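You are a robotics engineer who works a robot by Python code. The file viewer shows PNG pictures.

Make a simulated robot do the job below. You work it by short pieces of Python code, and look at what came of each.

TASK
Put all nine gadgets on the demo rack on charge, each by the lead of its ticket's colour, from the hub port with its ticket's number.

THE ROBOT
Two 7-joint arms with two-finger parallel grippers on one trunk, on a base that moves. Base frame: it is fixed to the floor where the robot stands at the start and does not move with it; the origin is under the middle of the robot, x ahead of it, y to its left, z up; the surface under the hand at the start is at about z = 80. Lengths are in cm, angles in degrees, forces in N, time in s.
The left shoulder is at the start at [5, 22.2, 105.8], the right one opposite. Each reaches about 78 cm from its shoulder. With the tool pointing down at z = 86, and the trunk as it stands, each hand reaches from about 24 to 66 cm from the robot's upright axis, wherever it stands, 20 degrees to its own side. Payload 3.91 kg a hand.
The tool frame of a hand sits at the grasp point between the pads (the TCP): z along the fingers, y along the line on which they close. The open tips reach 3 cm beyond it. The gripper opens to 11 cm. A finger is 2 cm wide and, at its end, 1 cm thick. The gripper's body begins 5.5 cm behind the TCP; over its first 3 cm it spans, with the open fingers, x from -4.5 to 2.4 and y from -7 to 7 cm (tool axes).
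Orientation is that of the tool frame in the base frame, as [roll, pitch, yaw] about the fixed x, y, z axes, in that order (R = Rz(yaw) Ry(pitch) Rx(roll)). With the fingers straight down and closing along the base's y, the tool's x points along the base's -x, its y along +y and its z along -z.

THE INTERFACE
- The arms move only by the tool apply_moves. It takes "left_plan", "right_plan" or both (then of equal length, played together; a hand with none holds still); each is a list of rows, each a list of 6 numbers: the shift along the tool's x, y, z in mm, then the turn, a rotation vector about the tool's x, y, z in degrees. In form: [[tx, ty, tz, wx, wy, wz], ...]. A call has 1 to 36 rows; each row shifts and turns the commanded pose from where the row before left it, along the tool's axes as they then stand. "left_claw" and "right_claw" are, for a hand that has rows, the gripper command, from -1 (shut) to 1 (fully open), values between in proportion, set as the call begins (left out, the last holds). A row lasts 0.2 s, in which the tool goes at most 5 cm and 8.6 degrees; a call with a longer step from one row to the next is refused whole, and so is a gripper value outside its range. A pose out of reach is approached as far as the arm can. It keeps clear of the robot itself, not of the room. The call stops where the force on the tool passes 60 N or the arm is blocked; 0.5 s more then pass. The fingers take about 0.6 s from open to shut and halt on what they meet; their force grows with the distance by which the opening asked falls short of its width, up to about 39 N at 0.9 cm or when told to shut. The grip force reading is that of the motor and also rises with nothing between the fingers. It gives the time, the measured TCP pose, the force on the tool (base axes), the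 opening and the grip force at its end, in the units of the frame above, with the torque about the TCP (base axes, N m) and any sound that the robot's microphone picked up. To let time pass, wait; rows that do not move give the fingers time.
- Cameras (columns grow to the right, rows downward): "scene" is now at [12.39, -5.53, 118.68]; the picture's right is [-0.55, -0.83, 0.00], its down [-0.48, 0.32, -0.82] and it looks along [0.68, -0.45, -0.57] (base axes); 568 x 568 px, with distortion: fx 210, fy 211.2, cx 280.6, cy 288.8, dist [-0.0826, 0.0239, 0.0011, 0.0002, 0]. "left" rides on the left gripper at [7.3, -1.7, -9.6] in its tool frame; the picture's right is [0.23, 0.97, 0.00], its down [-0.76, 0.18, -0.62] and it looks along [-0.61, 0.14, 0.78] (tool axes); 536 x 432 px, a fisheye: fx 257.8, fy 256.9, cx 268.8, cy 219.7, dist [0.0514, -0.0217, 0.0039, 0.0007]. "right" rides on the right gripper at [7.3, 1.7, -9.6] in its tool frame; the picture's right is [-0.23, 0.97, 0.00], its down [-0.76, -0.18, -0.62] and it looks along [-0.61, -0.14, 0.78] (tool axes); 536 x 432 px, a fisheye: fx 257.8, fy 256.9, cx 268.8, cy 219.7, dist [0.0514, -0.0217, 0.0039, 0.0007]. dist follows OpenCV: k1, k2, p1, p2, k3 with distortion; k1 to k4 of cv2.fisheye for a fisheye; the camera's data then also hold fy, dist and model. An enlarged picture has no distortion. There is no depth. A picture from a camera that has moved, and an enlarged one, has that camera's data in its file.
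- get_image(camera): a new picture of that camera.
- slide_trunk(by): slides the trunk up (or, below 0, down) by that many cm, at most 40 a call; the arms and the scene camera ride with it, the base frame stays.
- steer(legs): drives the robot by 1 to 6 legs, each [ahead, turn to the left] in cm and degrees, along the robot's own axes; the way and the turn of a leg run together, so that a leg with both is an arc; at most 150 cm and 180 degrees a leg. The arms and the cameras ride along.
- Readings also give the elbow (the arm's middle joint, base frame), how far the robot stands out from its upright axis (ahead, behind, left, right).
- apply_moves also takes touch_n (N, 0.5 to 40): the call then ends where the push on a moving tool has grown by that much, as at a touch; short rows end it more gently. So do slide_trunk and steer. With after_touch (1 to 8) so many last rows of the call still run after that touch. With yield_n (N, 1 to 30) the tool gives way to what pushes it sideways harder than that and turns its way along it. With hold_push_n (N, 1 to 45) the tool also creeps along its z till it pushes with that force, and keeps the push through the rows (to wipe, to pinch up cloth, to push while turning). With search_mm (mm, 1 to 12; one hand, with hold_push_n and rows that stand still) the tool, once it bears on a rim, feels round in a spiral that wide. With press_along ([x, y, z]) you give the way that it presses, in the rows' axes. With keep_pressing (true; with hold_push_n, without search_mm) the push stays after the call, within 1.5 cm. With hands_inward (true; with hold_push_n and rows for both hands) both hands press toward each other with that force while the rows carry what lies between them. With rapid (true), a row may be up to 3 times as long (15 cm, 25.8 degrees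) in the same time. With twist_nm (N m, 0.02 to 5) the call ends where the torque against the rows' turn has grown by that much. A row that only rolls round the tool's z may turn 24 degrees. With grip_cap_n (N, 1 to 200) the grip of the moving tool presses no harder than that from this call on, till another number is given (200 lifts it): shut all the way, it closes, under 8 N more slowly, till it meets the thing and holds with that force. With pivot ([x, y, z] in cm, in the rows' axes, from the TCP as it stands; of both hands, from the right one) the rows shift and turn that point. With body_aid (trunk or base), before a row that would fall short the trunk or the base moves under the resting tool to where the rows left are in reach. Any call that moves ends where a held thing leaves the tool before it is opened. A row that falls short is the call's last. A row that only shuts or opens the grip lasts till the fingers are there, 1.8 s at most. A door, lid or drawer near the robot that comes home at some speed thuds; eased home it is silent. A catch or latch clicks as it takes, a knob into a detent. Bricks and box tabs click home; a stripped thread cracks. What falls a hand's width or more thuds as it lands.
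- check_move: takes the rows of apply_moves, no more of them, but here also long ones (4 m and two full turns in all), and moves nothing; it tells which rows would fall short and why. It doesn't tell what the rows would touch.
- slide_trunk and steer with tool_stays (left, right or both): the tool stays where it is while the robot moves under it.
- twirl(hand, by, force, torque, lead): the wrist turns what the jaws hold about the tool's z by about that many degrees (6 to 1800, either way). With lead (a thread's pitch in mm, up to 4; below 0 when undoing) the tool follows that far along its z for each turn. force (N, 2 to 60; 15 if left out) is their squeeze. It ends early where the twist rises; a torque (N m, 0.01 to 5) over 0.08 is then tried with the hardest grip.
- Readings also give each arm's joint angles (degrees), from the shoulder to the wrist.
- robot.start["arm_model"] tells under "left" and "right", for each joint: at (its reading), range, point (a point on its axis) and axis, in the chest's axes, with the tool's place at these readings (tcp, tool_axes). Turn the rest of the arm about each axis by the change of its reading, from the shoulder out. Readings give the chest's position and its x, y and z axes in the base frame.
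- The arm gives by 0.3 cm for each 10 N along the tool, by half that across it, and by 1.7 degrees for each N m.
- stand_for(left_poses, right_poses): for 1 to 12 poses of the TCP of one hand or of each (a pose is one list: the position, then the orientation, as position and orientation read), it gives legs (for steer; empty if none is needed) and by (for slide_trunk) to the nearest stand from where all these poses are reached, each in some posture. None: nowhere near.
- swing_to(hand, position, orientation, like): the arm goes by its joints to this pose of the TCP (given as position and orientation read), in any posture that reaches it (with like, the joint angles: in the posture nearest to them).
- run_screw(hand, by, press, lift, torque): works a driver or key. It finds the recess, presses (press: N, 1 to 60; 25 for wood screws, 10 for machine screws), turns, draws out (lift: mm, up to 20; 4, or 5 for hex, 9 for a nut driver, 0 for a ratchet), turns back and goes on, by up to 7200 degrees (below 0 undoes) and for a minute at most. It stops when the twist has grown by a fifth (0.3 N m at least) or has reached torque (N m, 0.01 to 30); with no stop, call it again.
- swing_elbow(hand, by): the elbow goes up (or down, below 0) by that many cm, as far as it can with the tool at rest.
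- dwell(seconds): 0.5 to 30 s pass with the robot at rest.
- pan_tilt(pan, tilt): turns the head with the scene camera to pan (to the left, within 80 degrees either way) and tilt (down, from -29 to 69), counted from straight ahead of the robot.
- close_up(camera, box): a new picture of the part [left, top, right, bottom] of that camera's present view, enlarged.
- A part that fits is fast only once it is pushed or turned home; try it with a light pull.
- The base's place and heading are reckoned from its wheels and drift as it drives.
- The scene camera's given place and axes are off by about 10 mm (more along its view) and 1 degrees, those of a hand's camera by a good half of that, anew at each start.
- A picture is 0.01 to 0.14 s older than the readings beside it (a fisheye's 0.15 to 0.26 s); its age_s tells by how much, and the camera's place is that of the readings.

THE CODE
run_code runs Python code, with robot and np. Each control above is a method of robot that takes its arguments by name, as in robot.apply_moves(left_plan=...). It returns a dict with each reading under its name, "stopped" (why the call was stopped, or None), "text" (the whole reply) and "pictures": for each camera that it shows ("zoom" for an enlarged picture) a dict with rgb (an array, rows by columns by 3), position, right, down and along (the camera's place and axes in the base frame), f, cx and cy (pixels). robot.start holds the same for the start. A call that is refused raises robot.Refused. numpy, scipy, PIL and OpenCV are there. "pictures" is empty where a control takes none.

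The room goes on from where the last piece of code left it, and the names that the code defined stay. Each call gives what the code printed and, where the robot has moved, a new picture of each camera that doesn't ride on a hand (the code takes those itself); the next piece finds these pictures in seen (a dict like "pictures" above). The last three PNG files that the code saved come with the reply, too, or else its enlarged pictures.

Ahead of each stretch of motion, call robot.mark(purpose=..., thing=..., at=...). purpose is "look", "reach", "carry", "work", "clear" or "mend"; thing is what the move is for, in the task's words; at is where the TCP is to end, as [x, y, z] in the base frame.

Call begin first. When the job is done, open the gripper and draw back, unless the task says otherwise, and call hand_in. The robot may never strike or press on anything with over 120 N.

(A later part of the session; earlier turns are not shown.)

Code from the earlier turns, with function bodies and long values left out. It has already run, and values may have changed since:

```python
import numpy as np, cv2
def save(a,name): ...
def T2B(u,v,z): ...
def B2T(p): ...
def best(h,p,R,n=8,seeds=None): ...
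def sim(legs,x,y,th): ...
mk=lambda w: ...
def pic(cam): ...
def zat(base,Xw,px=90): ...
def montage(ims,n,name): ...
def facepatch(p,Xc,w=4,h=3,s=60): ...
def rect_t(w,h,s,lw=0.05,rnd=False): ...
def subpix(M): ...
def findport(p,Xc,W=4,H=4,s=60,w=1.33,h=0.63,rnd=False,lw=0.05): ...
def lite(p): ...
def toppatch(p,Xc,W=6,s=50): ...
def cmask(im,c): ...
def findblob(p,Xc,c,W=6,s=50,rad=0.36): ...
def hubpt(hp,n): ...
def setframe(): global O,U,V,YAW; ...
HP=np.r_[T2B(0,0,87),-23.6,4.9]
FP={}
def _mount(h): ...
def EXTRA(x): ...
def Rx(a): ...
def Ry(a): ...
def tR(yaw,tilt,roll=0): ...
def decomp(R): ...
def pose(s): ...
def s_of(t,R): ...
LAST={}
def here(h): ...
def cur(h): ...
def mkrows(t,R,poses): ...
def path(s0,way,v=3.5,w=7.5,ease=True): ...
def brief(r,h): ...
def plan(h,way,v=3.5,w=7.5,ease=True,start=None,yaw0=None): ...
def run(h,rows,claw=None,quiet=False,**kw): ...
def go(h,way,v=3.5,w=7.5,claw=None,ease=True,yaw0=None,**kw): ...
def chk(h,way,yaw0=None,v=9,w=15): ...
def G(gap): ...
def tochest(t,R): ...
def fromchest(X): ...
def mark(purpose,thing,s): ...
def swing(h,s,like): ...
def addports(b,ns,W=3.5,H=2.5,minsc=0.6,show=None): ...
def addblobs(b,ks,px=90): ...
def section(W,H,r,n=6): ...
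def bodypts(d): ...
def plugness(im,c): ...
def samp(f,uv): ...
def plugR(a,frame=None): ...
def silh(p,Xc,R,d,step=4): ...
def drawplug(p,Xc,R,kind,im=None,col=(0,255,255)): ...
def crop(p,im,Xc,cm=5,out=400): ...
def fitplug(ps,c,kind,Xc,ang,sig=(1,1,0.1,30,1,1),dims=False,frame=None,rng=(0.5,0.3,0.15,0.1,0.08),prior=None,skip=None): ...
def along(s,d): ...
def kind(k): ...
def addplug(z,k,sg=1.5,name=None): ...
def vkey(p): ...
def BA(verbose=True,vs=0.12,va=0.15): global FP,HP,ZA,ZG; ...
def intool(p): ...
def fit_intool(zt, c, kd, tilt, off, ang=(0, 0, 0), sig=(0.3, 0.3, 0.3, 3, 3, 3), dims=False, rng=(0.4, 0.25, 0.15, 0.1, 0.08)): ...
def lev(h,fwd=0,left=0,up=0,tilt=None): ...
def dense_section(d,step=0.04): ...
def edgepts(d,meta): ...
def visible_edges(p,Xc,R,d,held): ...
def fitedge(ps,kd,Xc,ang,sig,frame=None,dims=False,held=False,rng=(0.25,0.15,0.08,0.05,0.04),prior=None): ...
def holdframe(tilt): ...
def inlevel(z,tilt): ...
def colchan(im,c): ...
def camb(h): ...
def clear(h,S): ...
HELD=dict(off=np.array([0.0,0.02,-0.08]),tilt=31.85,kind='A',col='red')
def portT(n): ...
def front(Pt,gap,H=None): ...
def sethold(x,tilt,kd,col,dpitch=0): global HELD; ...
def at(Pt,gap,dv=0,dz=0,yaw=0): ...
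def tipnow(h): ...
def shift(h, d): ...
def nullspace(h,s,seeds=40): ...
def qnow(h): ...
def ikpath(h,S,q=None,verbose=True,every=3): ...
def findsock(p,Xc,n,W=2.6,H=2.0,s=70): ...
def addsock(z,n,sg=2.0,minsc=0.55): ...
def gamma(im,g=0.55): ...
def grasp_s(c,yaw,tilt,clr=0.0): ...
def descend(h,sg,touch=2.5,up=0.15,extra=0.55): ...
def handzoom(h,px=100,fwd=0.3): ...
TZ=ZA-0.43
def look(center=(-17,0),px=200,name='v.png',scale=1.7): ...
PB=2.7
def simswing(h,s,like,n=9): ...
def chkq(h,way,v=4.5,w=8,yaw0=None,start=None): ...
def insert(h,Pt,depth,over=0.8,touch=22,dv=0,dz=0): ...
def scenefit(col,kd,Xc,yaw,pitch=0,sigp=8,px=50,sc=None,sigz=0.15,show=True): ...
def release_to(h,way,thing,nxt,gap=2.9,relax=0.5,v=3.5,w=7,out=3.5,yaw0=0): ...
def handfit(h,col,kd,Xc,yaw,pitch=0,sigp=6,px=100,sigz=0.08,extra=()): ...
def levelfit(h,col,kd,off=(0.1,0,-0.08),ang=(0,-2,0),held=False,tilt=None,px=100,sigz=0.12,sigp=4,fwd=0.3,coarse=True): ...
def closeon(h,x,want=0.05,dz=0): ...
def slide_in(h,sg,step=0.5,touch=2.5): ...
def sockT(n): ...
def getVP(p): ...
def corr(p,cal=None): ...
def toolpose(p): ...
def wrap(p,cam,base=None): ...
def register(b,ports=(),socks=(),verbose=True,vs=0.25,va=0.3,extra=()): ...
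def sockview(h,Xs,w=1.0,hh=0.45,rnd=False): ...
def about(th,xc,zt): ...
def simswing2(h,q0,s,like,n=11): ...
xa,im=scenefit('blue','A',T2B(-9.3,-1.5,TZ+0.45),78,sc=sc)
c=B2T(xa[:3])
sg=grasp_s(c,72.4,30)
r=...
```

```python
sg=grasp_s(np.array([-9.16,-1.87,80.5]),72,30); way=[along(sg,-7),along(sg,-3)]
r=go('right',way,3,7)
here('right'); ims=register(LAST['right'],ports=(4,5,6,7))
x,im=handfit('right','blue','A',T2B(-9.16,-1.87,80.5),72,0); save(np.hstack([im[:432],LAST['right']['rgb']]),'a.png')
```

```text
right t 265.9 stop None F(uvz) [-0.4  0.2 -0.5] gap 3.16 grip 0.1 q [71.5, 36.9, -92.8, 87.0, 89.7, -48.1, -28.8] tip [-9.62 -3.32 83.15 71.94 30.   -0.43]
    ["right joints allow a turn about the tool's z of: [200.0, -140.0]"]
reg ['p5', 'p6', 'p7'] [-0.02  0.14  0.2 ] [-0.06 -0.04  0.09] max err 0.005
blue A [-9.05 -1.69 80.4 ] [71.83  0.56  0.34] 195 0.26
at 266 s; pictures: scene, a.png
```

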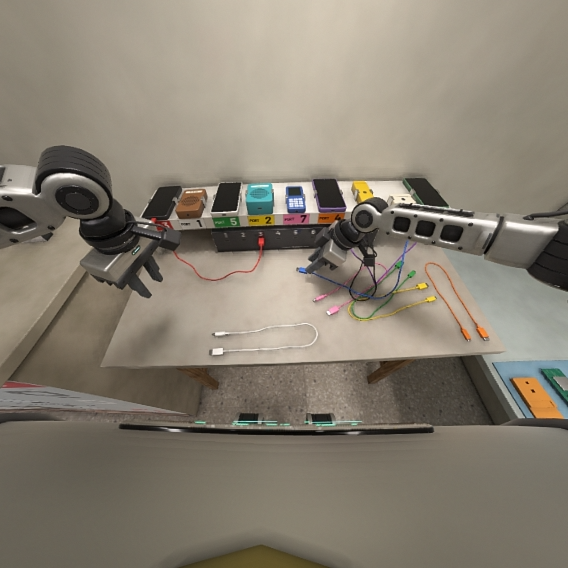

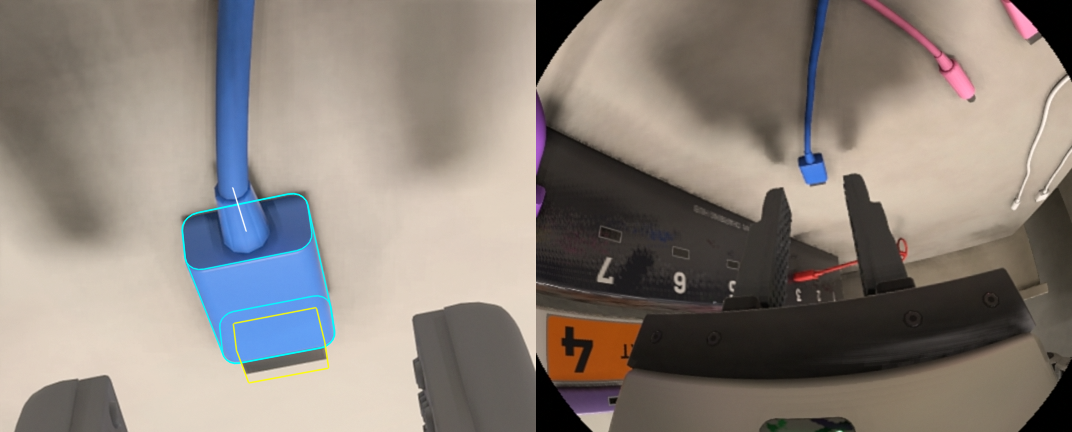

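```python
sg=grasp_s(np.array([-9.1,-1.85,80.5]),71.8,30)
r=descend('right',sg)
x,tl,im=levelfit('right','blue','A',ang=(0,-2,0)); save(im,'a.png')
```

```text
right t 269.2 stop None F(uvz) [0.1 0.1 0.6] gap 3.16 grip 0.0 q [68.8, 32.7, -92.8, 81.7, 89.1, -46.6, -30.2] tip [-9.03 -1.77 80.63 71.89 29.9   0.  ]
    ["right joints allow a turn about the tool's z of: [200.0, -140.0]", 'a touch in row 12; it went on from row 13']
level fit [ 0.13 -0.04 -0.1  -0.14 -0.09  0.22] 193 0.22 tilt 29.9
at 269 s; pictures: scene, a.png
```

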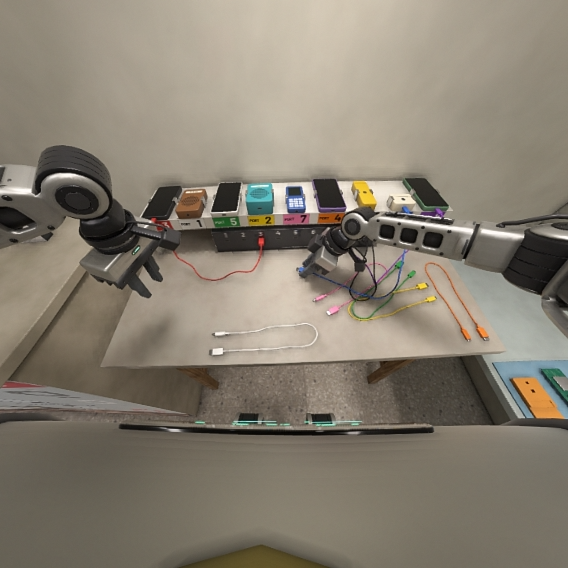

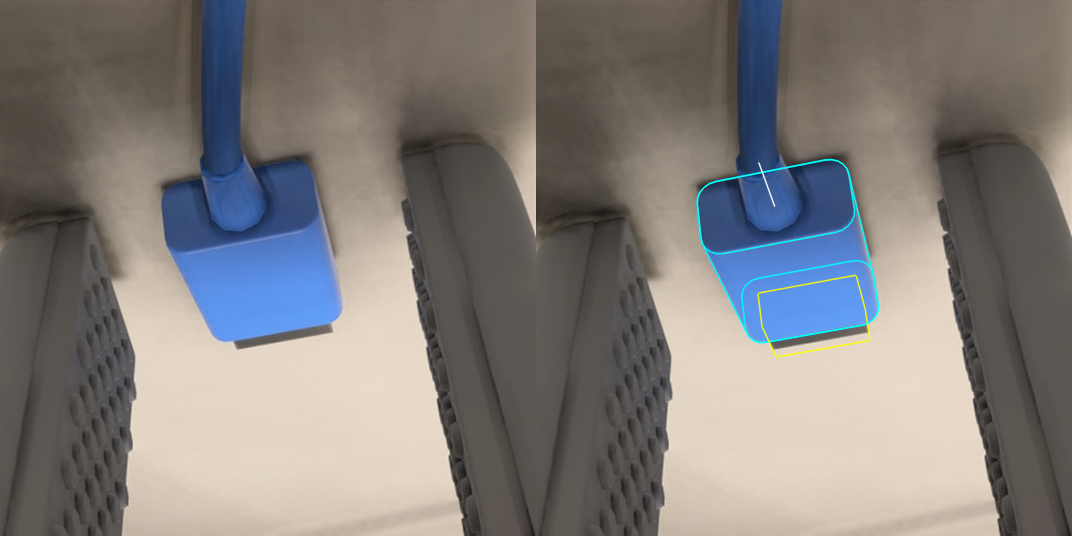

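```python
r=closeon('right',x,want=0.15)
x,tl,im=levelfit('right','blue','A',off=(0.15,0,-0.1),ang=(0,-1,0),held=True); print(PB)
sc=pic('scene'); zs=zat(sc,T2B(-9,-1.5,80.6),22); save(np.hstack([im,cv2.resize(gamma(zs['rgb'],0.8),(536,536))]),'a.png')
```

```text
right t 270.2 stop None F(uvz) [ 1.5 -0.5 -0.5] gap 1.5 grip 39.0 q [68.8, 32.7, -92.9, 81.7, 89.1, -46.6, -30.2] tip [-9.04 -1.77 80.63 71.89 29.9   0.  ]
    ["right joints allow a turn about the tool's z of: [200.0, -140.0]"]
level fit [ 0.3  -0.03 -0.3   0.19  1.86 -0.22] 86 0.14 tilt 29.9
2.7
at 270 s; pictures: scene, a.png
```

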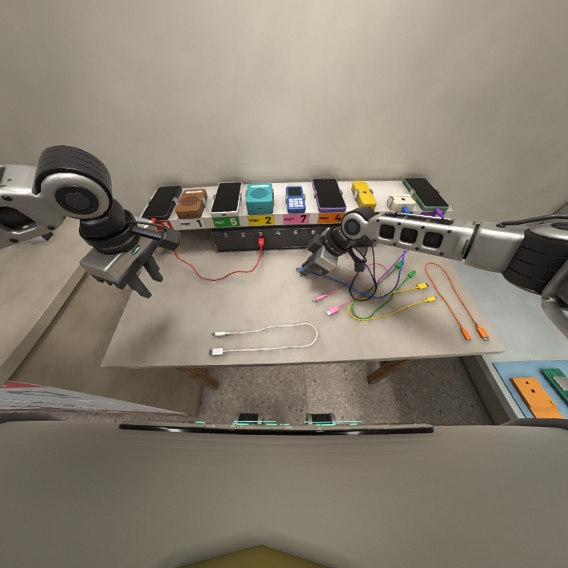

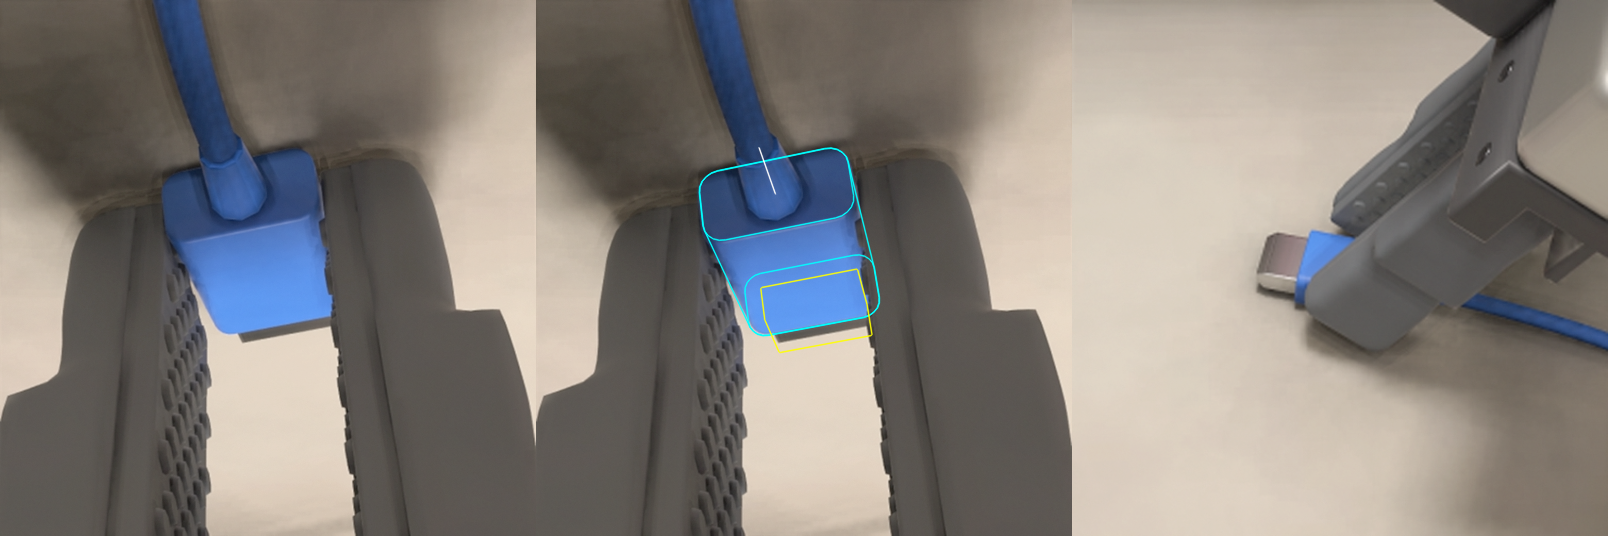

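```python
x,tl,im=levelfit('right','blue','A',off=(0.12,0,-0.15),ang=(0,0,0),held=True,sigz=0.01,sigp=0.5)
sethold(x,tl,'A','blue'); P=portT(6)
s0=cur('right'); way=[(-9.5,-2.5,83.5,60,30),(-8,-4.5,85.3,15,30),at(P,2.5),at(P,0.7)]
rows,S=plan('right',way,2.5,7); clear('right',S); txt=chkq('right',way); print(txt,len(rows))
if 'every row' in txt:
    mark('carry','blue lead, hub plug',at(P,0))
    r=go('right',way,2.5,7)
    here('right'); ims=register(LAST['right'],ports=(4,5,6,7))
    x,tl,im=levelfit('right','blue','A',off=HELD['x'][:3],ang=(0,0,0),held=True,tilt=HELD['tilt'],sigz=0.03,sigp=1); save(im,'a.png')
    print(tipnow('right')-P, cur('right'))
    sc=pic('scene'); zs=zat(sc,T2B(*P),25); save(np.hstack([cv2.resize(zs['rgb'],(432,432)),LAST['right']['rgb']]),'b.png')
```

```text
level fit [ 0.02 -0.   -0.15  0.2   0.51 -0.05] 89 0.31 tilt 29.9
body max u -2.8, body/camera min z 86.8, tips min z 81.07
every row is in reach 13
right t 273.3 stop None F(uvz) [-0.4  0.6 -0.2] gap 1.5 grip 39.1 q [70.3, 25.7, -87.7, 86.9, 45.5, -69.2, 66.7] tip [-3.06 -5.05 85.2  -0.31 29.6   0.17]
    ["right joints allow a turn about the tool's z of: [160.0, -260.0]"]
reg ['p4', 'p5', 'p7'] [-0.17 -0.   -0.03] [-0.2   0.13  0.1 ] max err 0.009
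level fit [-0.04  0.   -0.13  0.05  0.06 -0.41] 83 0.1 tilt 29.9
[-0.81  0.12  0.14] [-2.98 -5.07 85.3  -0.19 29.35  0.05]
at 273 s; pictures: scene, a.png, b.png
```

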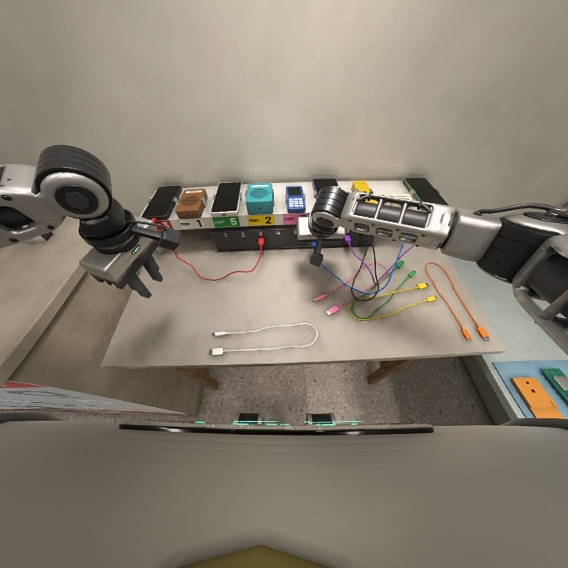

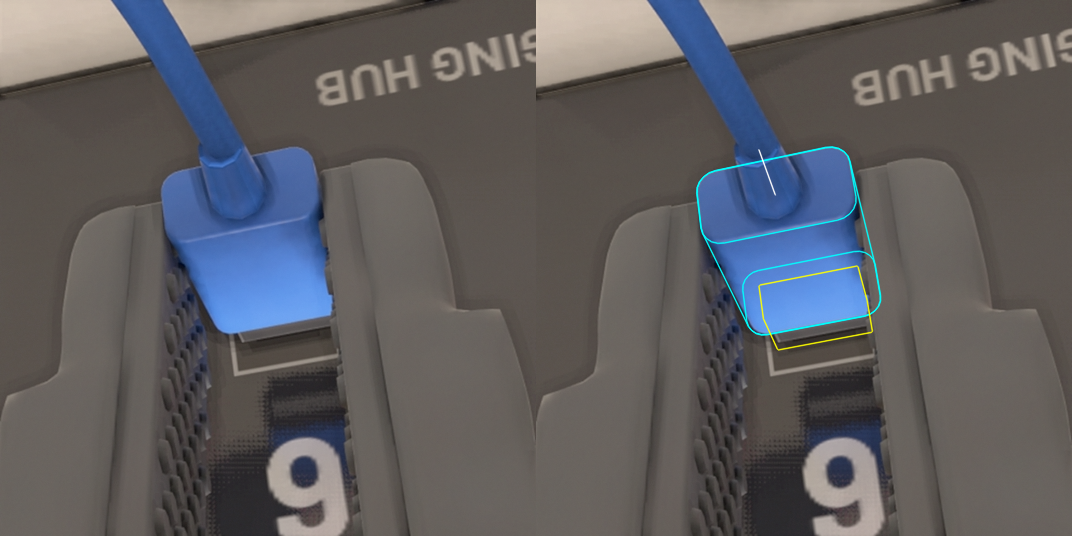

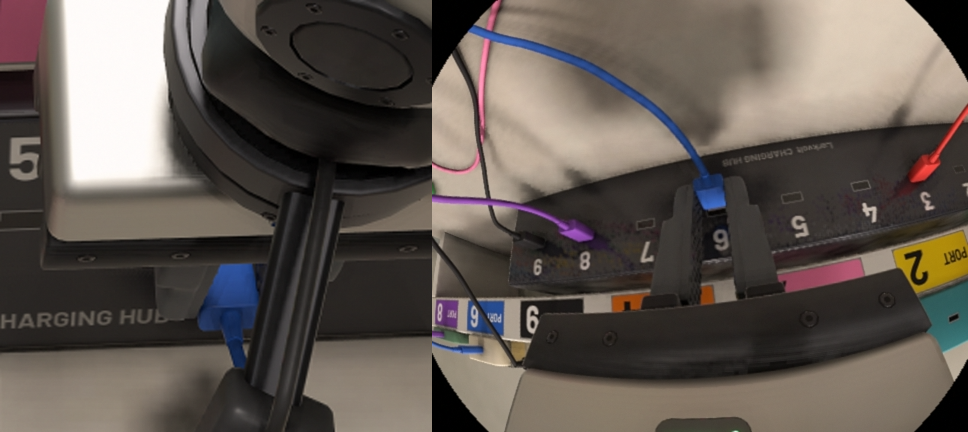

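```python
x2=x.copy(); x2[3]=0; x2[5]=0; sethold(x2,tl,'A','blue',dpitch=0.8); mark('work','blue lead, hub plug',at(P,-0.95))
r=insert('right',P,0.95,over=0.8)
here('right'); ims=register(LAST['right'],ports=(4,5,7)); x,tl,im=levelfit('right','blue','A',off=HELD['x'][:3],ang=(0,0,0),held=True,tilt=HELD['tilt'],sigz=0.03); save(im,'a.png'); print(tipnow('right')-P)
```

```text
right t 276.2 stop None F(uvz) [-13.7   0.8   2.6] gap 1.5 grip 39.0 q [70.6, 23.4, -86.7, 80.2, 48.1, -67.4, 62.0] tip [-0.96 -5.18 85.2  -0.32 28.6   0.18]
    ["right joints allow a turn about the tool's z of: [170.0, -250.0]", 'heard: snap']
   torque [0.15, 0.29, 0.01] tip-port (unregistered) [ 1.   -0.15 -0.13]
reg ['p4', 'p5', 'p7'] [-0.14  0.09  0.03] [-0.2  0.1  0.2] max err 0.010
level fit [-0.05  0.01 -0.12  0.11  0.6  -0.05] 61 0.07 tilt 29.9
[ 1.03 -0.03 -0.07]
at 276 s; pictures: scene, a.png
```

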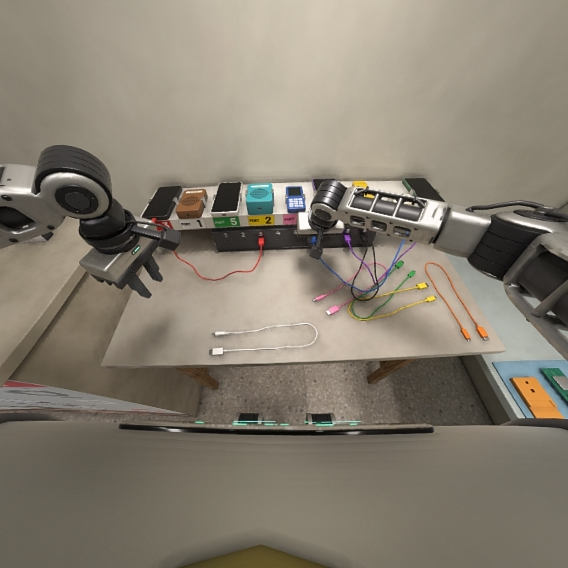

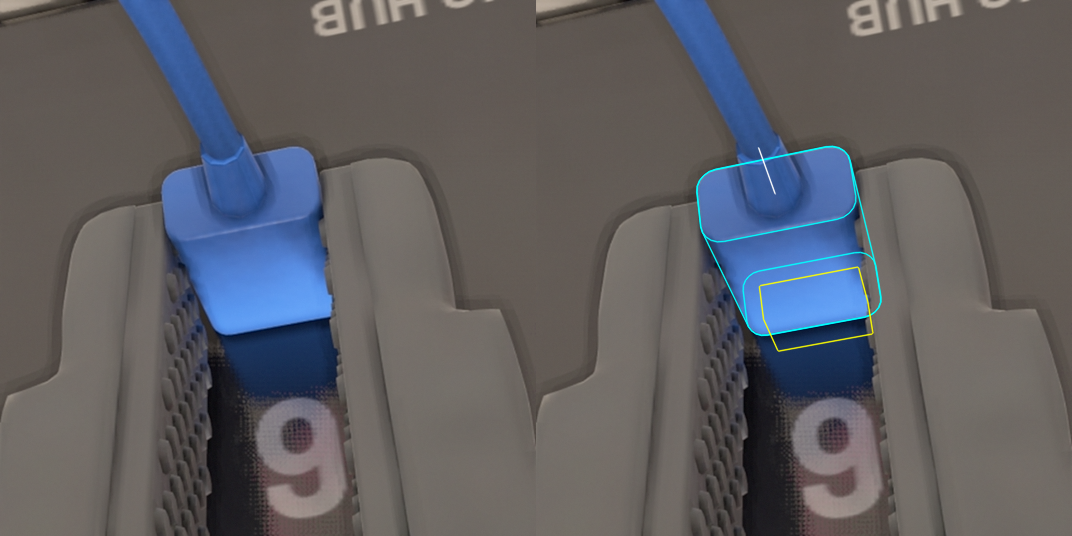

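```python
sc=pic('scene'); xa,im=scenefit('pink','A',T2B(-22.6,-8,TZ+0.45),128,sc=sc); save(im,'a.png'); c=B2T(xa[:3])
z=zat(sc,T2B(-18,-20,81),110); save(cv2.resize(gamma(z['rgb'],0.85),None,fx=2,fy=2,interpolation=cv2.INTER_CUBIC),'v.png')
sg=grasp_s(c,xa[3],30); nullspace('right',sg)
```

```text
pink A [-22.71  -8.45  80.69] [125.46  22.01  -8.81] 142 0.42
   [ 101.   28. -146.   93.  149.  -41. -111.] elbow [-30. -31. 121.] m 1
   [  82.   42. -115.   93.  117.  -57.  -92.] elbow [-33. -36. 114.] m 32
   [ 71.  44. -98.  93. 107. -65. -88.] elbow [-35. -37. 110.] m 49
   [ 60.  44. -83.  93.  99. -73. -86.] elbow [-37. -37. 107.] m 42
   [ 50.  42. -69.  93.  91. -81. -86.] elbow [-38. -36. 104.] m 34
   [ 40.  38. -54.  93.  83. -89. -86.] elbow [-40. -34. 100.] m 26
   [ 31.  31. -39.  93.  73. -99. -88.] elbow [-41. -32.  96.] m 16
   [  23.   18.  -20.   93.   56. -114.  -95.] elbow [-43. -26.  92.] m 1
   [ 101.   28. -146.   93.  -31.   41.   69.] elbow [-30. -31. 121.] m 1
   [  78.   43. -109.   93.  -67.   60.   90.] elbow [-34. -36. 113.] m 38
   [ 46.  41. -63.  93. -92.  84.  94.] elbow [-39. -36. 102.] m 31
   [  35.   34.  -45.   93. -103.   95.   93.] elbow [-41. -33.  98.] m 20
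   [  23.   18.  -20.   93. -124.  114.   85.] elbow [-43. -26.  92.] m 1
at 276 s; pictures: a.png, v.png
```

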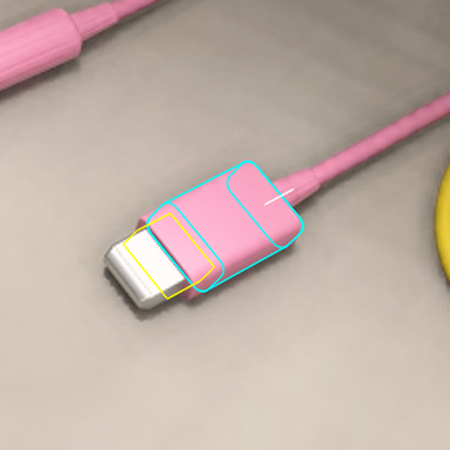

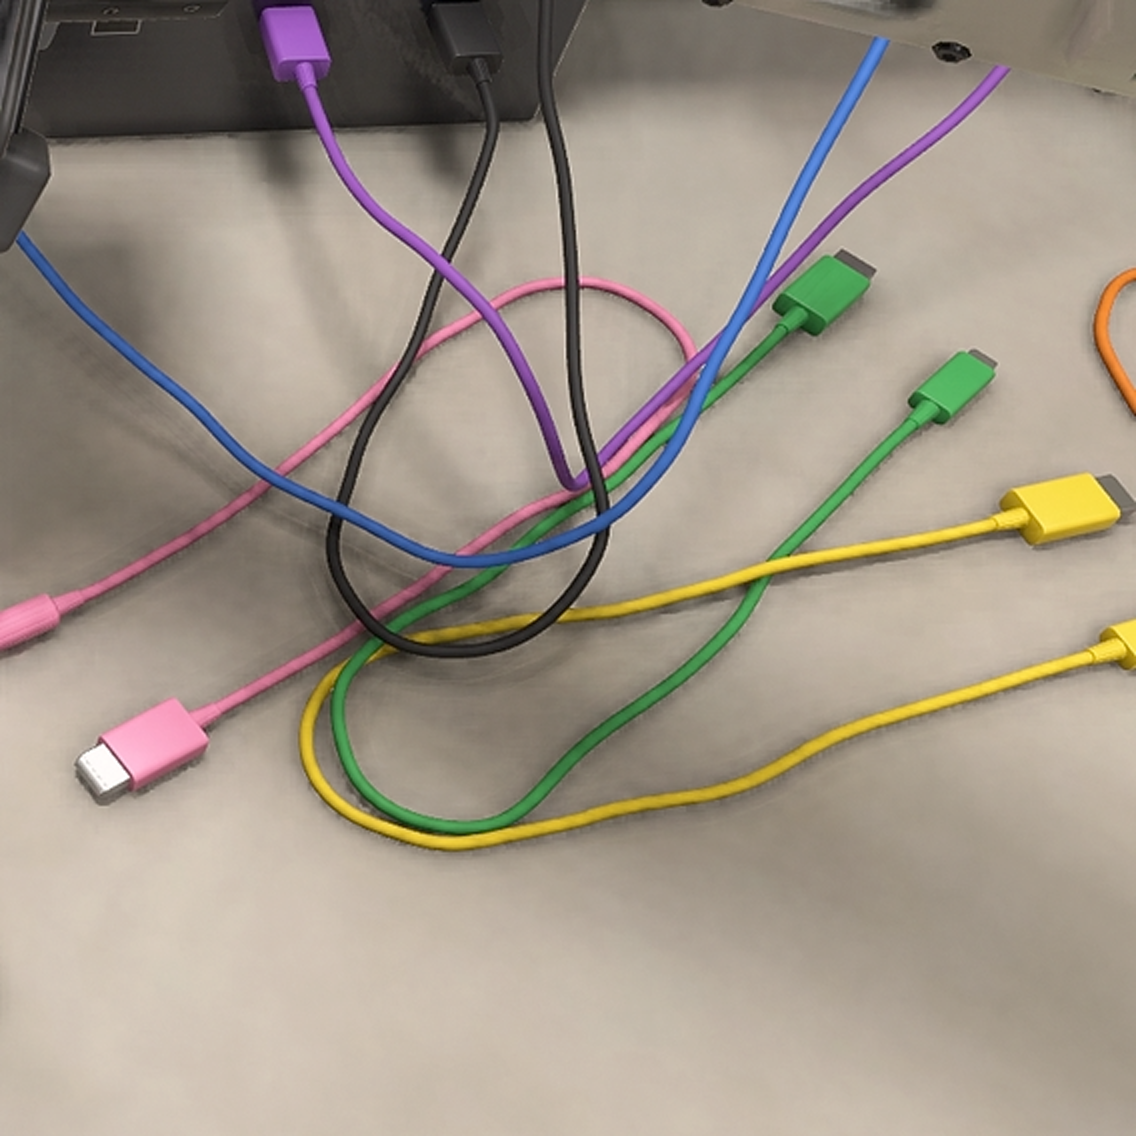

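```python
xa,im=scenefit('pink','A',T2B(-22.8,-8.1,TZ+0.43),125,sc=sc,sigp=0.7,sigz=0.03); save(im,'a.png'); c=B2T(xa[:3])
sg=grasp_s(c,xa[3],30)
way=[(-10,-6,91,20,28),(-16,-9,90,75,28),along(sg,-7),along(sg,-3)]
s0=cur('right'); rows,S=plan('right',[along(s0,-3.5)]+way,3.5,7.5); print(len(rows)); clear('right',S); print(chkq('right',[along(s0,-3.5)]+way)); ikpath('right',S)
```

```text
pink A [-22.71  -8.31  80.51] [116.97  -1.37   0.3 ] 177 0.67
20
body max u -1.9, body/camera min z 88.3, tips min z 82.65
every row is in reach
  [-2. -5. 87.  0. 29.] [ 71.  24. -85.  83.  48. -70.  62.] e0.0 elb [-30. -28. 109.] wr [-12.  -5. 106.]
  [-9. -6. 91. 15. 28.] [ 72.  37. -83. 106.  53. -73.  55.] e0.0 elb [-32. -34. 111.] wr [-19.  -8. 110.]
  [-12.  -7.  91.  36.  28.] [ 70.  46. -81. 112.  62. -65.  29.] e0.0 elb [-36. -38. 111.] wr [-21. -13. 110.]
  [-14.  -8.  90.  58.  28.] [ 67.  52. -78. 111.  77. -62.  -3.] e0.0 elb [-38. -39. 111.] wr [-20. -17. 110.]
  [-17.  -9.  90.  80.  28.] [ 64.  53. -74. 106.  90. -66. -35.] e0.0 elb [-39. -40. 110.] wr [-18. -19. 109.]
  [-19. -11.  89. 102.  29.] [ 62.  52. -72. 100.  98. -74. -62.] e0.0 elb [-39. -40. 109.] wr [-16. -21. 108.]
  [-22. -10.  85. 117.  30.] [ 58.  50. -74.  98.  98. -76. -78.] e0.0 elb [-39. -39. 108.] wr [-17. -20. 104.]
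  [-22. -10.  83. 117.  30.] [ 57.  48. -75.  97.  97. -74. -78.] e0.0 elb [-38. -38. 107.] wr [-17. -19. 102.]
at 276 s; pictures: scene, a.png
```

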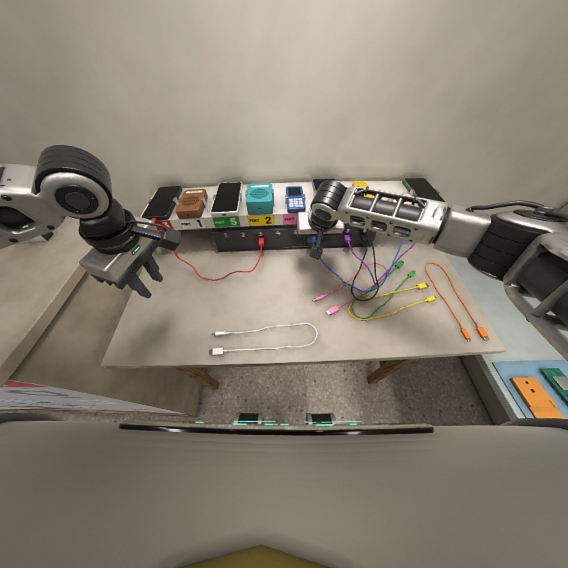

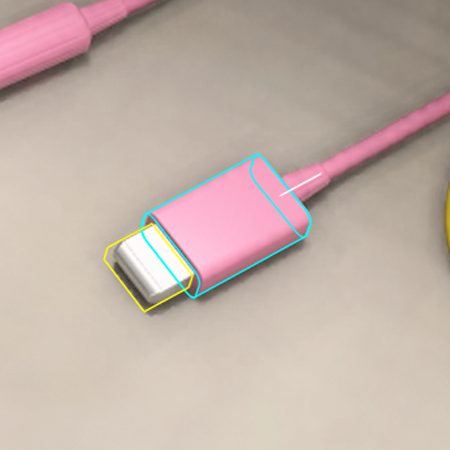

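```python
r=release_to('right',way,'blue lead, hub plug','pink lead, hub plug',gap=3.2,relax=0.5,w=7.5)
here('right'); ims=register(LAST['right'],ports=(1,2,4,5,7))
x,im=handfit('right','pink','A',xa[:3],118,0,sigp=3); save(np.hstack([im[:432],LAST['right']['rgb']]),'a.png')
```

```text
body max u -2.0, body/camera min z 88.3, tips min z 82.65
right t 282.1 stop None F(uvz) [-0.4  0.2  0.9] gap 3.16 grip 0.0 q [65.1, 49.6, -86.6, 97.1, 102.0, -68.2, -79.5] tip [-21.71  -9.86  83.11 116.94  29.9   -0.43]
    ["right joints allow a turn about the tool's z of: [270.0, -90.0]"]
reg ['p1', 'p2', 'p4', 'p5'] [-0.1  -0.01  0.34] [ 0.2  -0.21  0.16] max err 0.016
pink A [-22.75  -8.37  80.49] [116.96  -0.04   0.28] 195 0.42
at 282 s; pictures: scene, a.png
```

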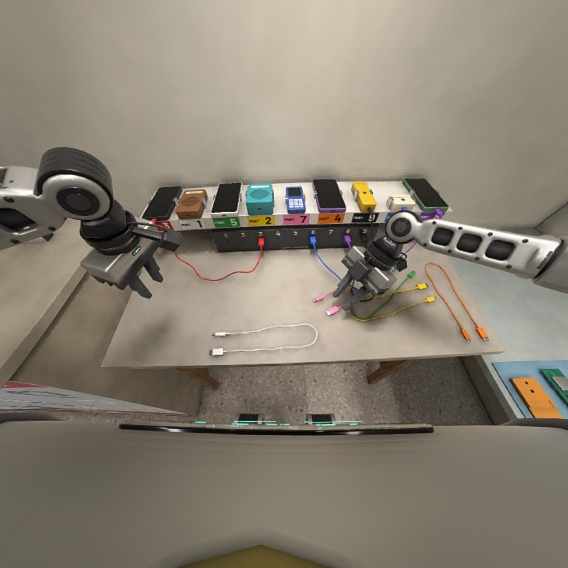

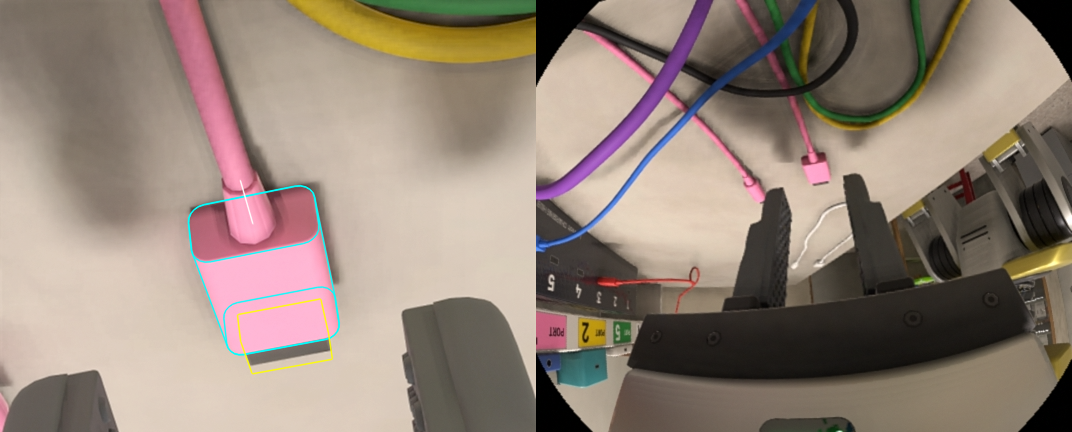

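```python
sg=grasp_s(np.array([-22.72,-8.4,80.5]),117,30)
r=descend('right',sg)
x,tl,im=levelfit('right','pink','A',ang=(0,0,0),sigp=2); save(im,'a.png')
if abs(x[0]-0.1)<0.45 and abs(x[1])<0.4 and abs(x[3])<8 and abs(x[2]+0.1)<0.25:
    r=closeon('right',x,want=0.22)
    x,tl,im=levelfit('right','pink','A',off=(0.15,0,x[2]-0.03),ang=(0,0,0),held=True,sigz=0.03,sigp=1); save(im,'b.png')
```

```text
right t 285.0 stop None F(uvz) [0.3 0.  0.1] gap 3.16 grip 0.0 q [62.5, 47.2, -87.7, 95.9, 99.4, -65.8, -78.3] tip [-22.53  -8.51  80.61 116.84  29.8    0.26]
    ["right joints allow a turn about the tool's z of: [250.0, -90.0]", 'a touch in row 10; it went on from row 13']
level fit [ 0.1   0.07 -0.05  0.07 -0.62 -0.14] 184 0.29 tilt 29.7
right t 285.7 stop None F(uvz) [ 0.3  0.4 -0.2] gap 1.44 grip 38.9 q [62.5, 47.4, -87.6, 95.9, 99.6, -65.9, -78.6] tip [-22.51  -8.66  80.54 116.84  29.8    0.26]
    ["right joints allow a turn about the tool's z of: [250.0, -90.0]"]
level fit [ 0.17  0.01 -0.11  0.13 -0.84 -0.43] 77 0.3 tilt 29.7
at 286 s; pictures: scene, a.png, b.png
```

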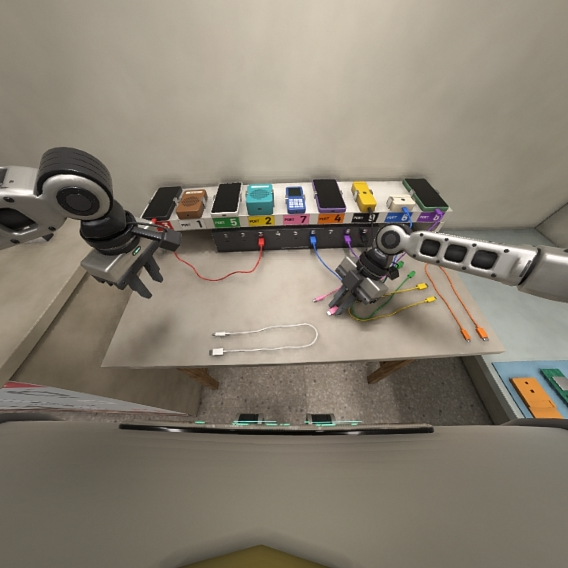

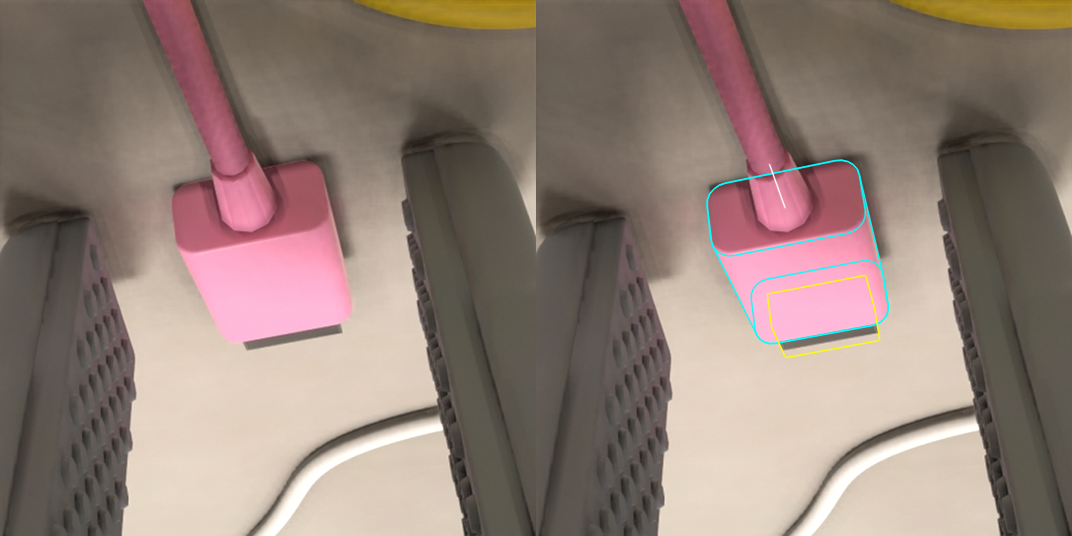

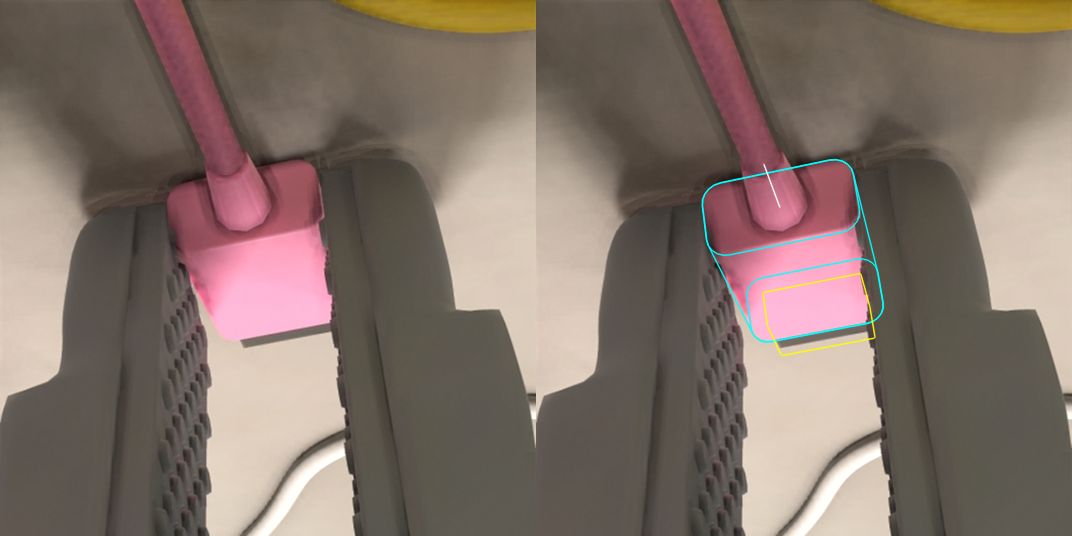

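```python
x2=x.copy(); x2[3]=0; x2[5]=0; sethold(x2,tl,'A','pink',dpitch=0.8); P=portT(7)
way=[(-22,-7.5,84.5,105,30),(-15,-7.5,88,55,30),(-8,-9.8,87,10,30),at(P,2.2,dz=0.2),at(P,0.7)]
rows,S=plan('right',way,2.5,7.5); clear('right',S); txt=chkq('right',way); print(txt,len(rows))
if 'every row' in txt:
    mark('carry','pink lead, hub plug',at(P,0))
    r=go('right',way,2.5,7.5)
    here('right'); ims=register(LAST['right'],ports=(2,4,5))
    x,tl,im=levelfit('right','pink','A',off=HELD['x'][:3],ang=(0,0,0),held=True,tilt=HELD['tilt'],sigz=0.03,sigp=1); save(im,'a.png')
    print(tipnow('right')-P, cur('right'))
    save(np.hstack([cv2.resize(sockview('right',hubpt(HP,7),1.38,0.63),(562,432)),LAST['right']['rgb']]),'b.png'); look((-16,-12),160,'v.png',1.5)
```

```text
body max u -3.3, body/camera min z 86.9, tips min z 81.18
every row is in reach 19
right t 289.9 stop None F(uvz) [-0.4  0.3 -0.5] gap 1.44 grip 38.9 q [64.3, 33.3, -79.7, 89.7, 43.6, -68.5, 58.7] tip [ -2.8  -10.22  85.21   0.19  29.8    0.17]
    ["right joints allow a turn about the tool's z of: [170.0, -260.0]"]
reg ['p4', 'p5'] [-0.04  0.1  -0.09] [-0.16  0.11  0.11] max err 0.016
level fit [ 0.15  0.01 -0.12  0.24 -0.89 -0.59] 60 0.1 tilt 29.7
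[-0.54  0.23  0.03] [ -2.86 -10.18  85.17   0.43  29.83   0.13]
at 291 s; pictures: scene, a.png, b.png, v.png
```

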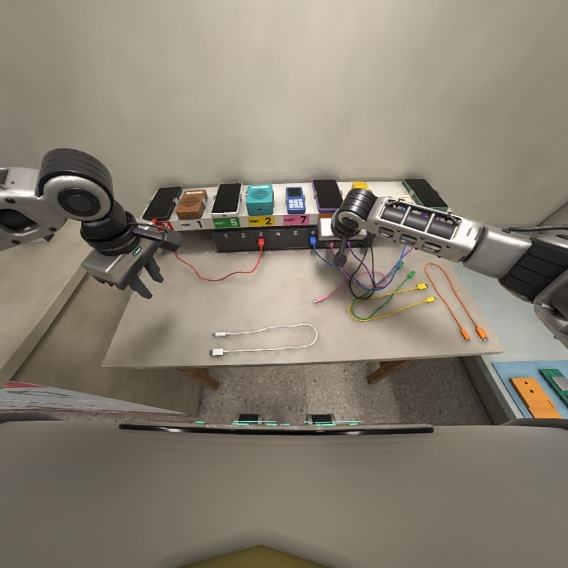

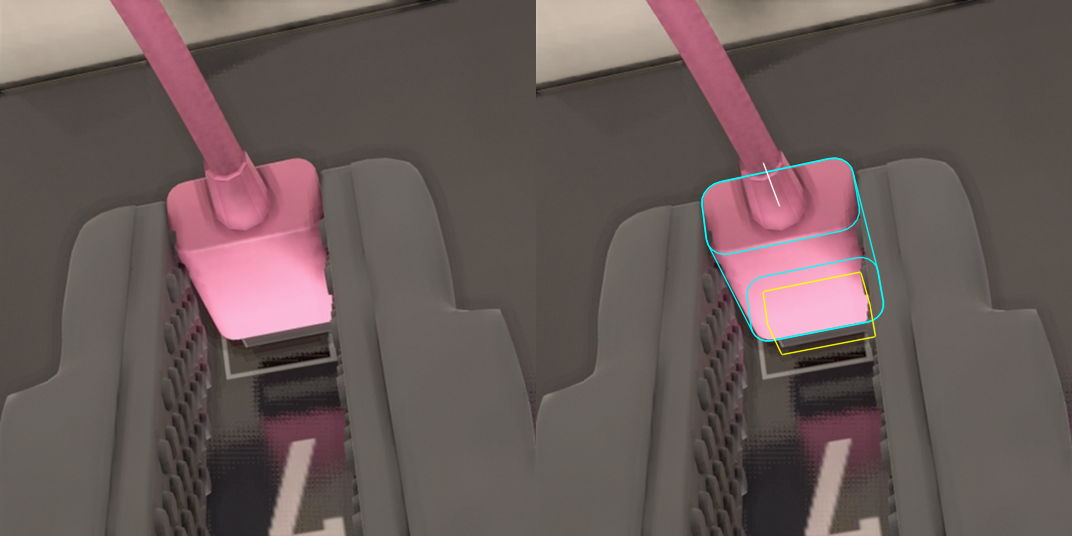

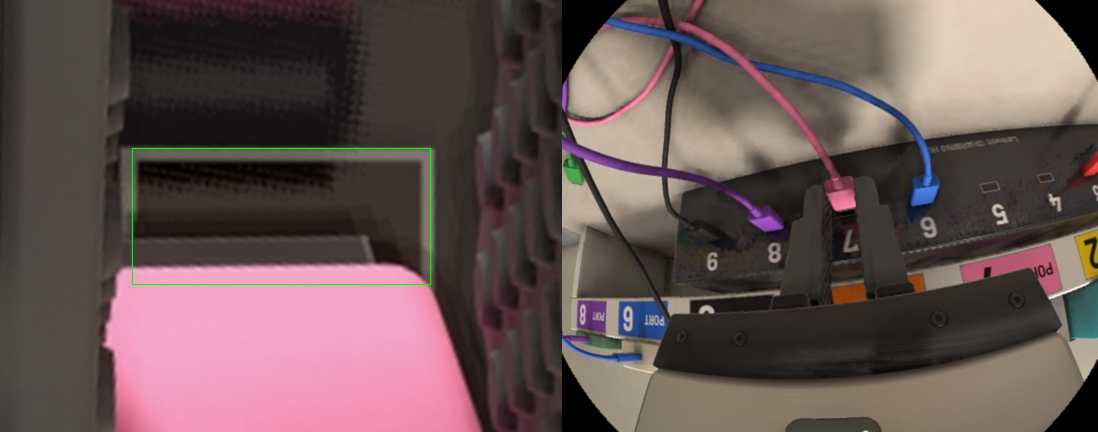

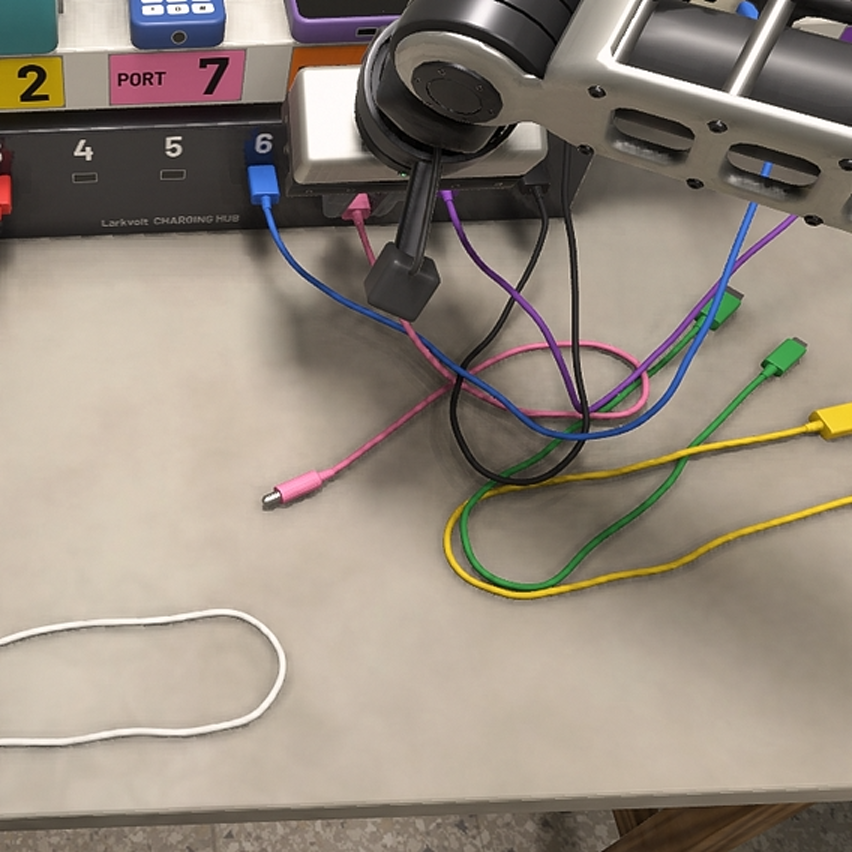

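```python
x2=x.copy(); x2[3]=0; x2[5]=0; sethold(x2,tl,'A','pink',dpitch=0.8); mark('work','pink lead, hub plug',at(P,-0.95))
r=insert('right',P,0.95,over=0.8)
here('right'); ims=register(LAST['right'],ports=(4,5)); x,tl,im=levelfit('right','pink','A',off=HELD['x'][:3],ang=(0,0,0),held=True,tilt=HELD['tilt'],sigz=0.03); save(im,'a.png'); print(tipnow('right')-P)
sc=pic('scene'); xy,im1=scenefit('yellow','A',T2B(-16.2,-35,TZ+0.43),-79,sc=sc,sigp=1,sigz=0.03)
xw,im2=scenefit('white','A',T2B(-32.5,20,TZ+0.43),92,sc=sc,sigp=1,sigz=0.03); save(np.hstack([im1,im2]),'b.png')
```

```text
right t 293.8 stop None F(uvz) [-12.9   1.2   0.8] gap 1.44 grip 39.6 q [66.5, 31.3, -80.8, 84.3, 46.8, -67.1, 56.2] tip [ -1.39 -10.52  85.23  -0.17  28.8    0.26]
    ["right joints allow a turn about the tool's z of: [180.0, -250.0]", 'heard: snap']
   torque [0.13, 0.3, -0.01] tip-port (unregistered) [ 1.09  0.01 -0.08]
reg ['p4', 'p5'] [-0.18  0.05 -0.05] [-0.12  0.1   0.18] max err 0.015
level fit [ 0.12  0.02 -0.11  0.16 -1.11 -0.27] 58 0.09 tilt 29.7
[ 0.95 -0.02 -0.04]
yellow A [-16.29 -34.96  80.5 ] [-77.53  -1.16   0.46] 201 0.18
white A [-32.48  20.19  80.49] [93.27 -0.72 -0.83] 209 0.4
at 294 s; pictures: scene, a.png, b.png
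```

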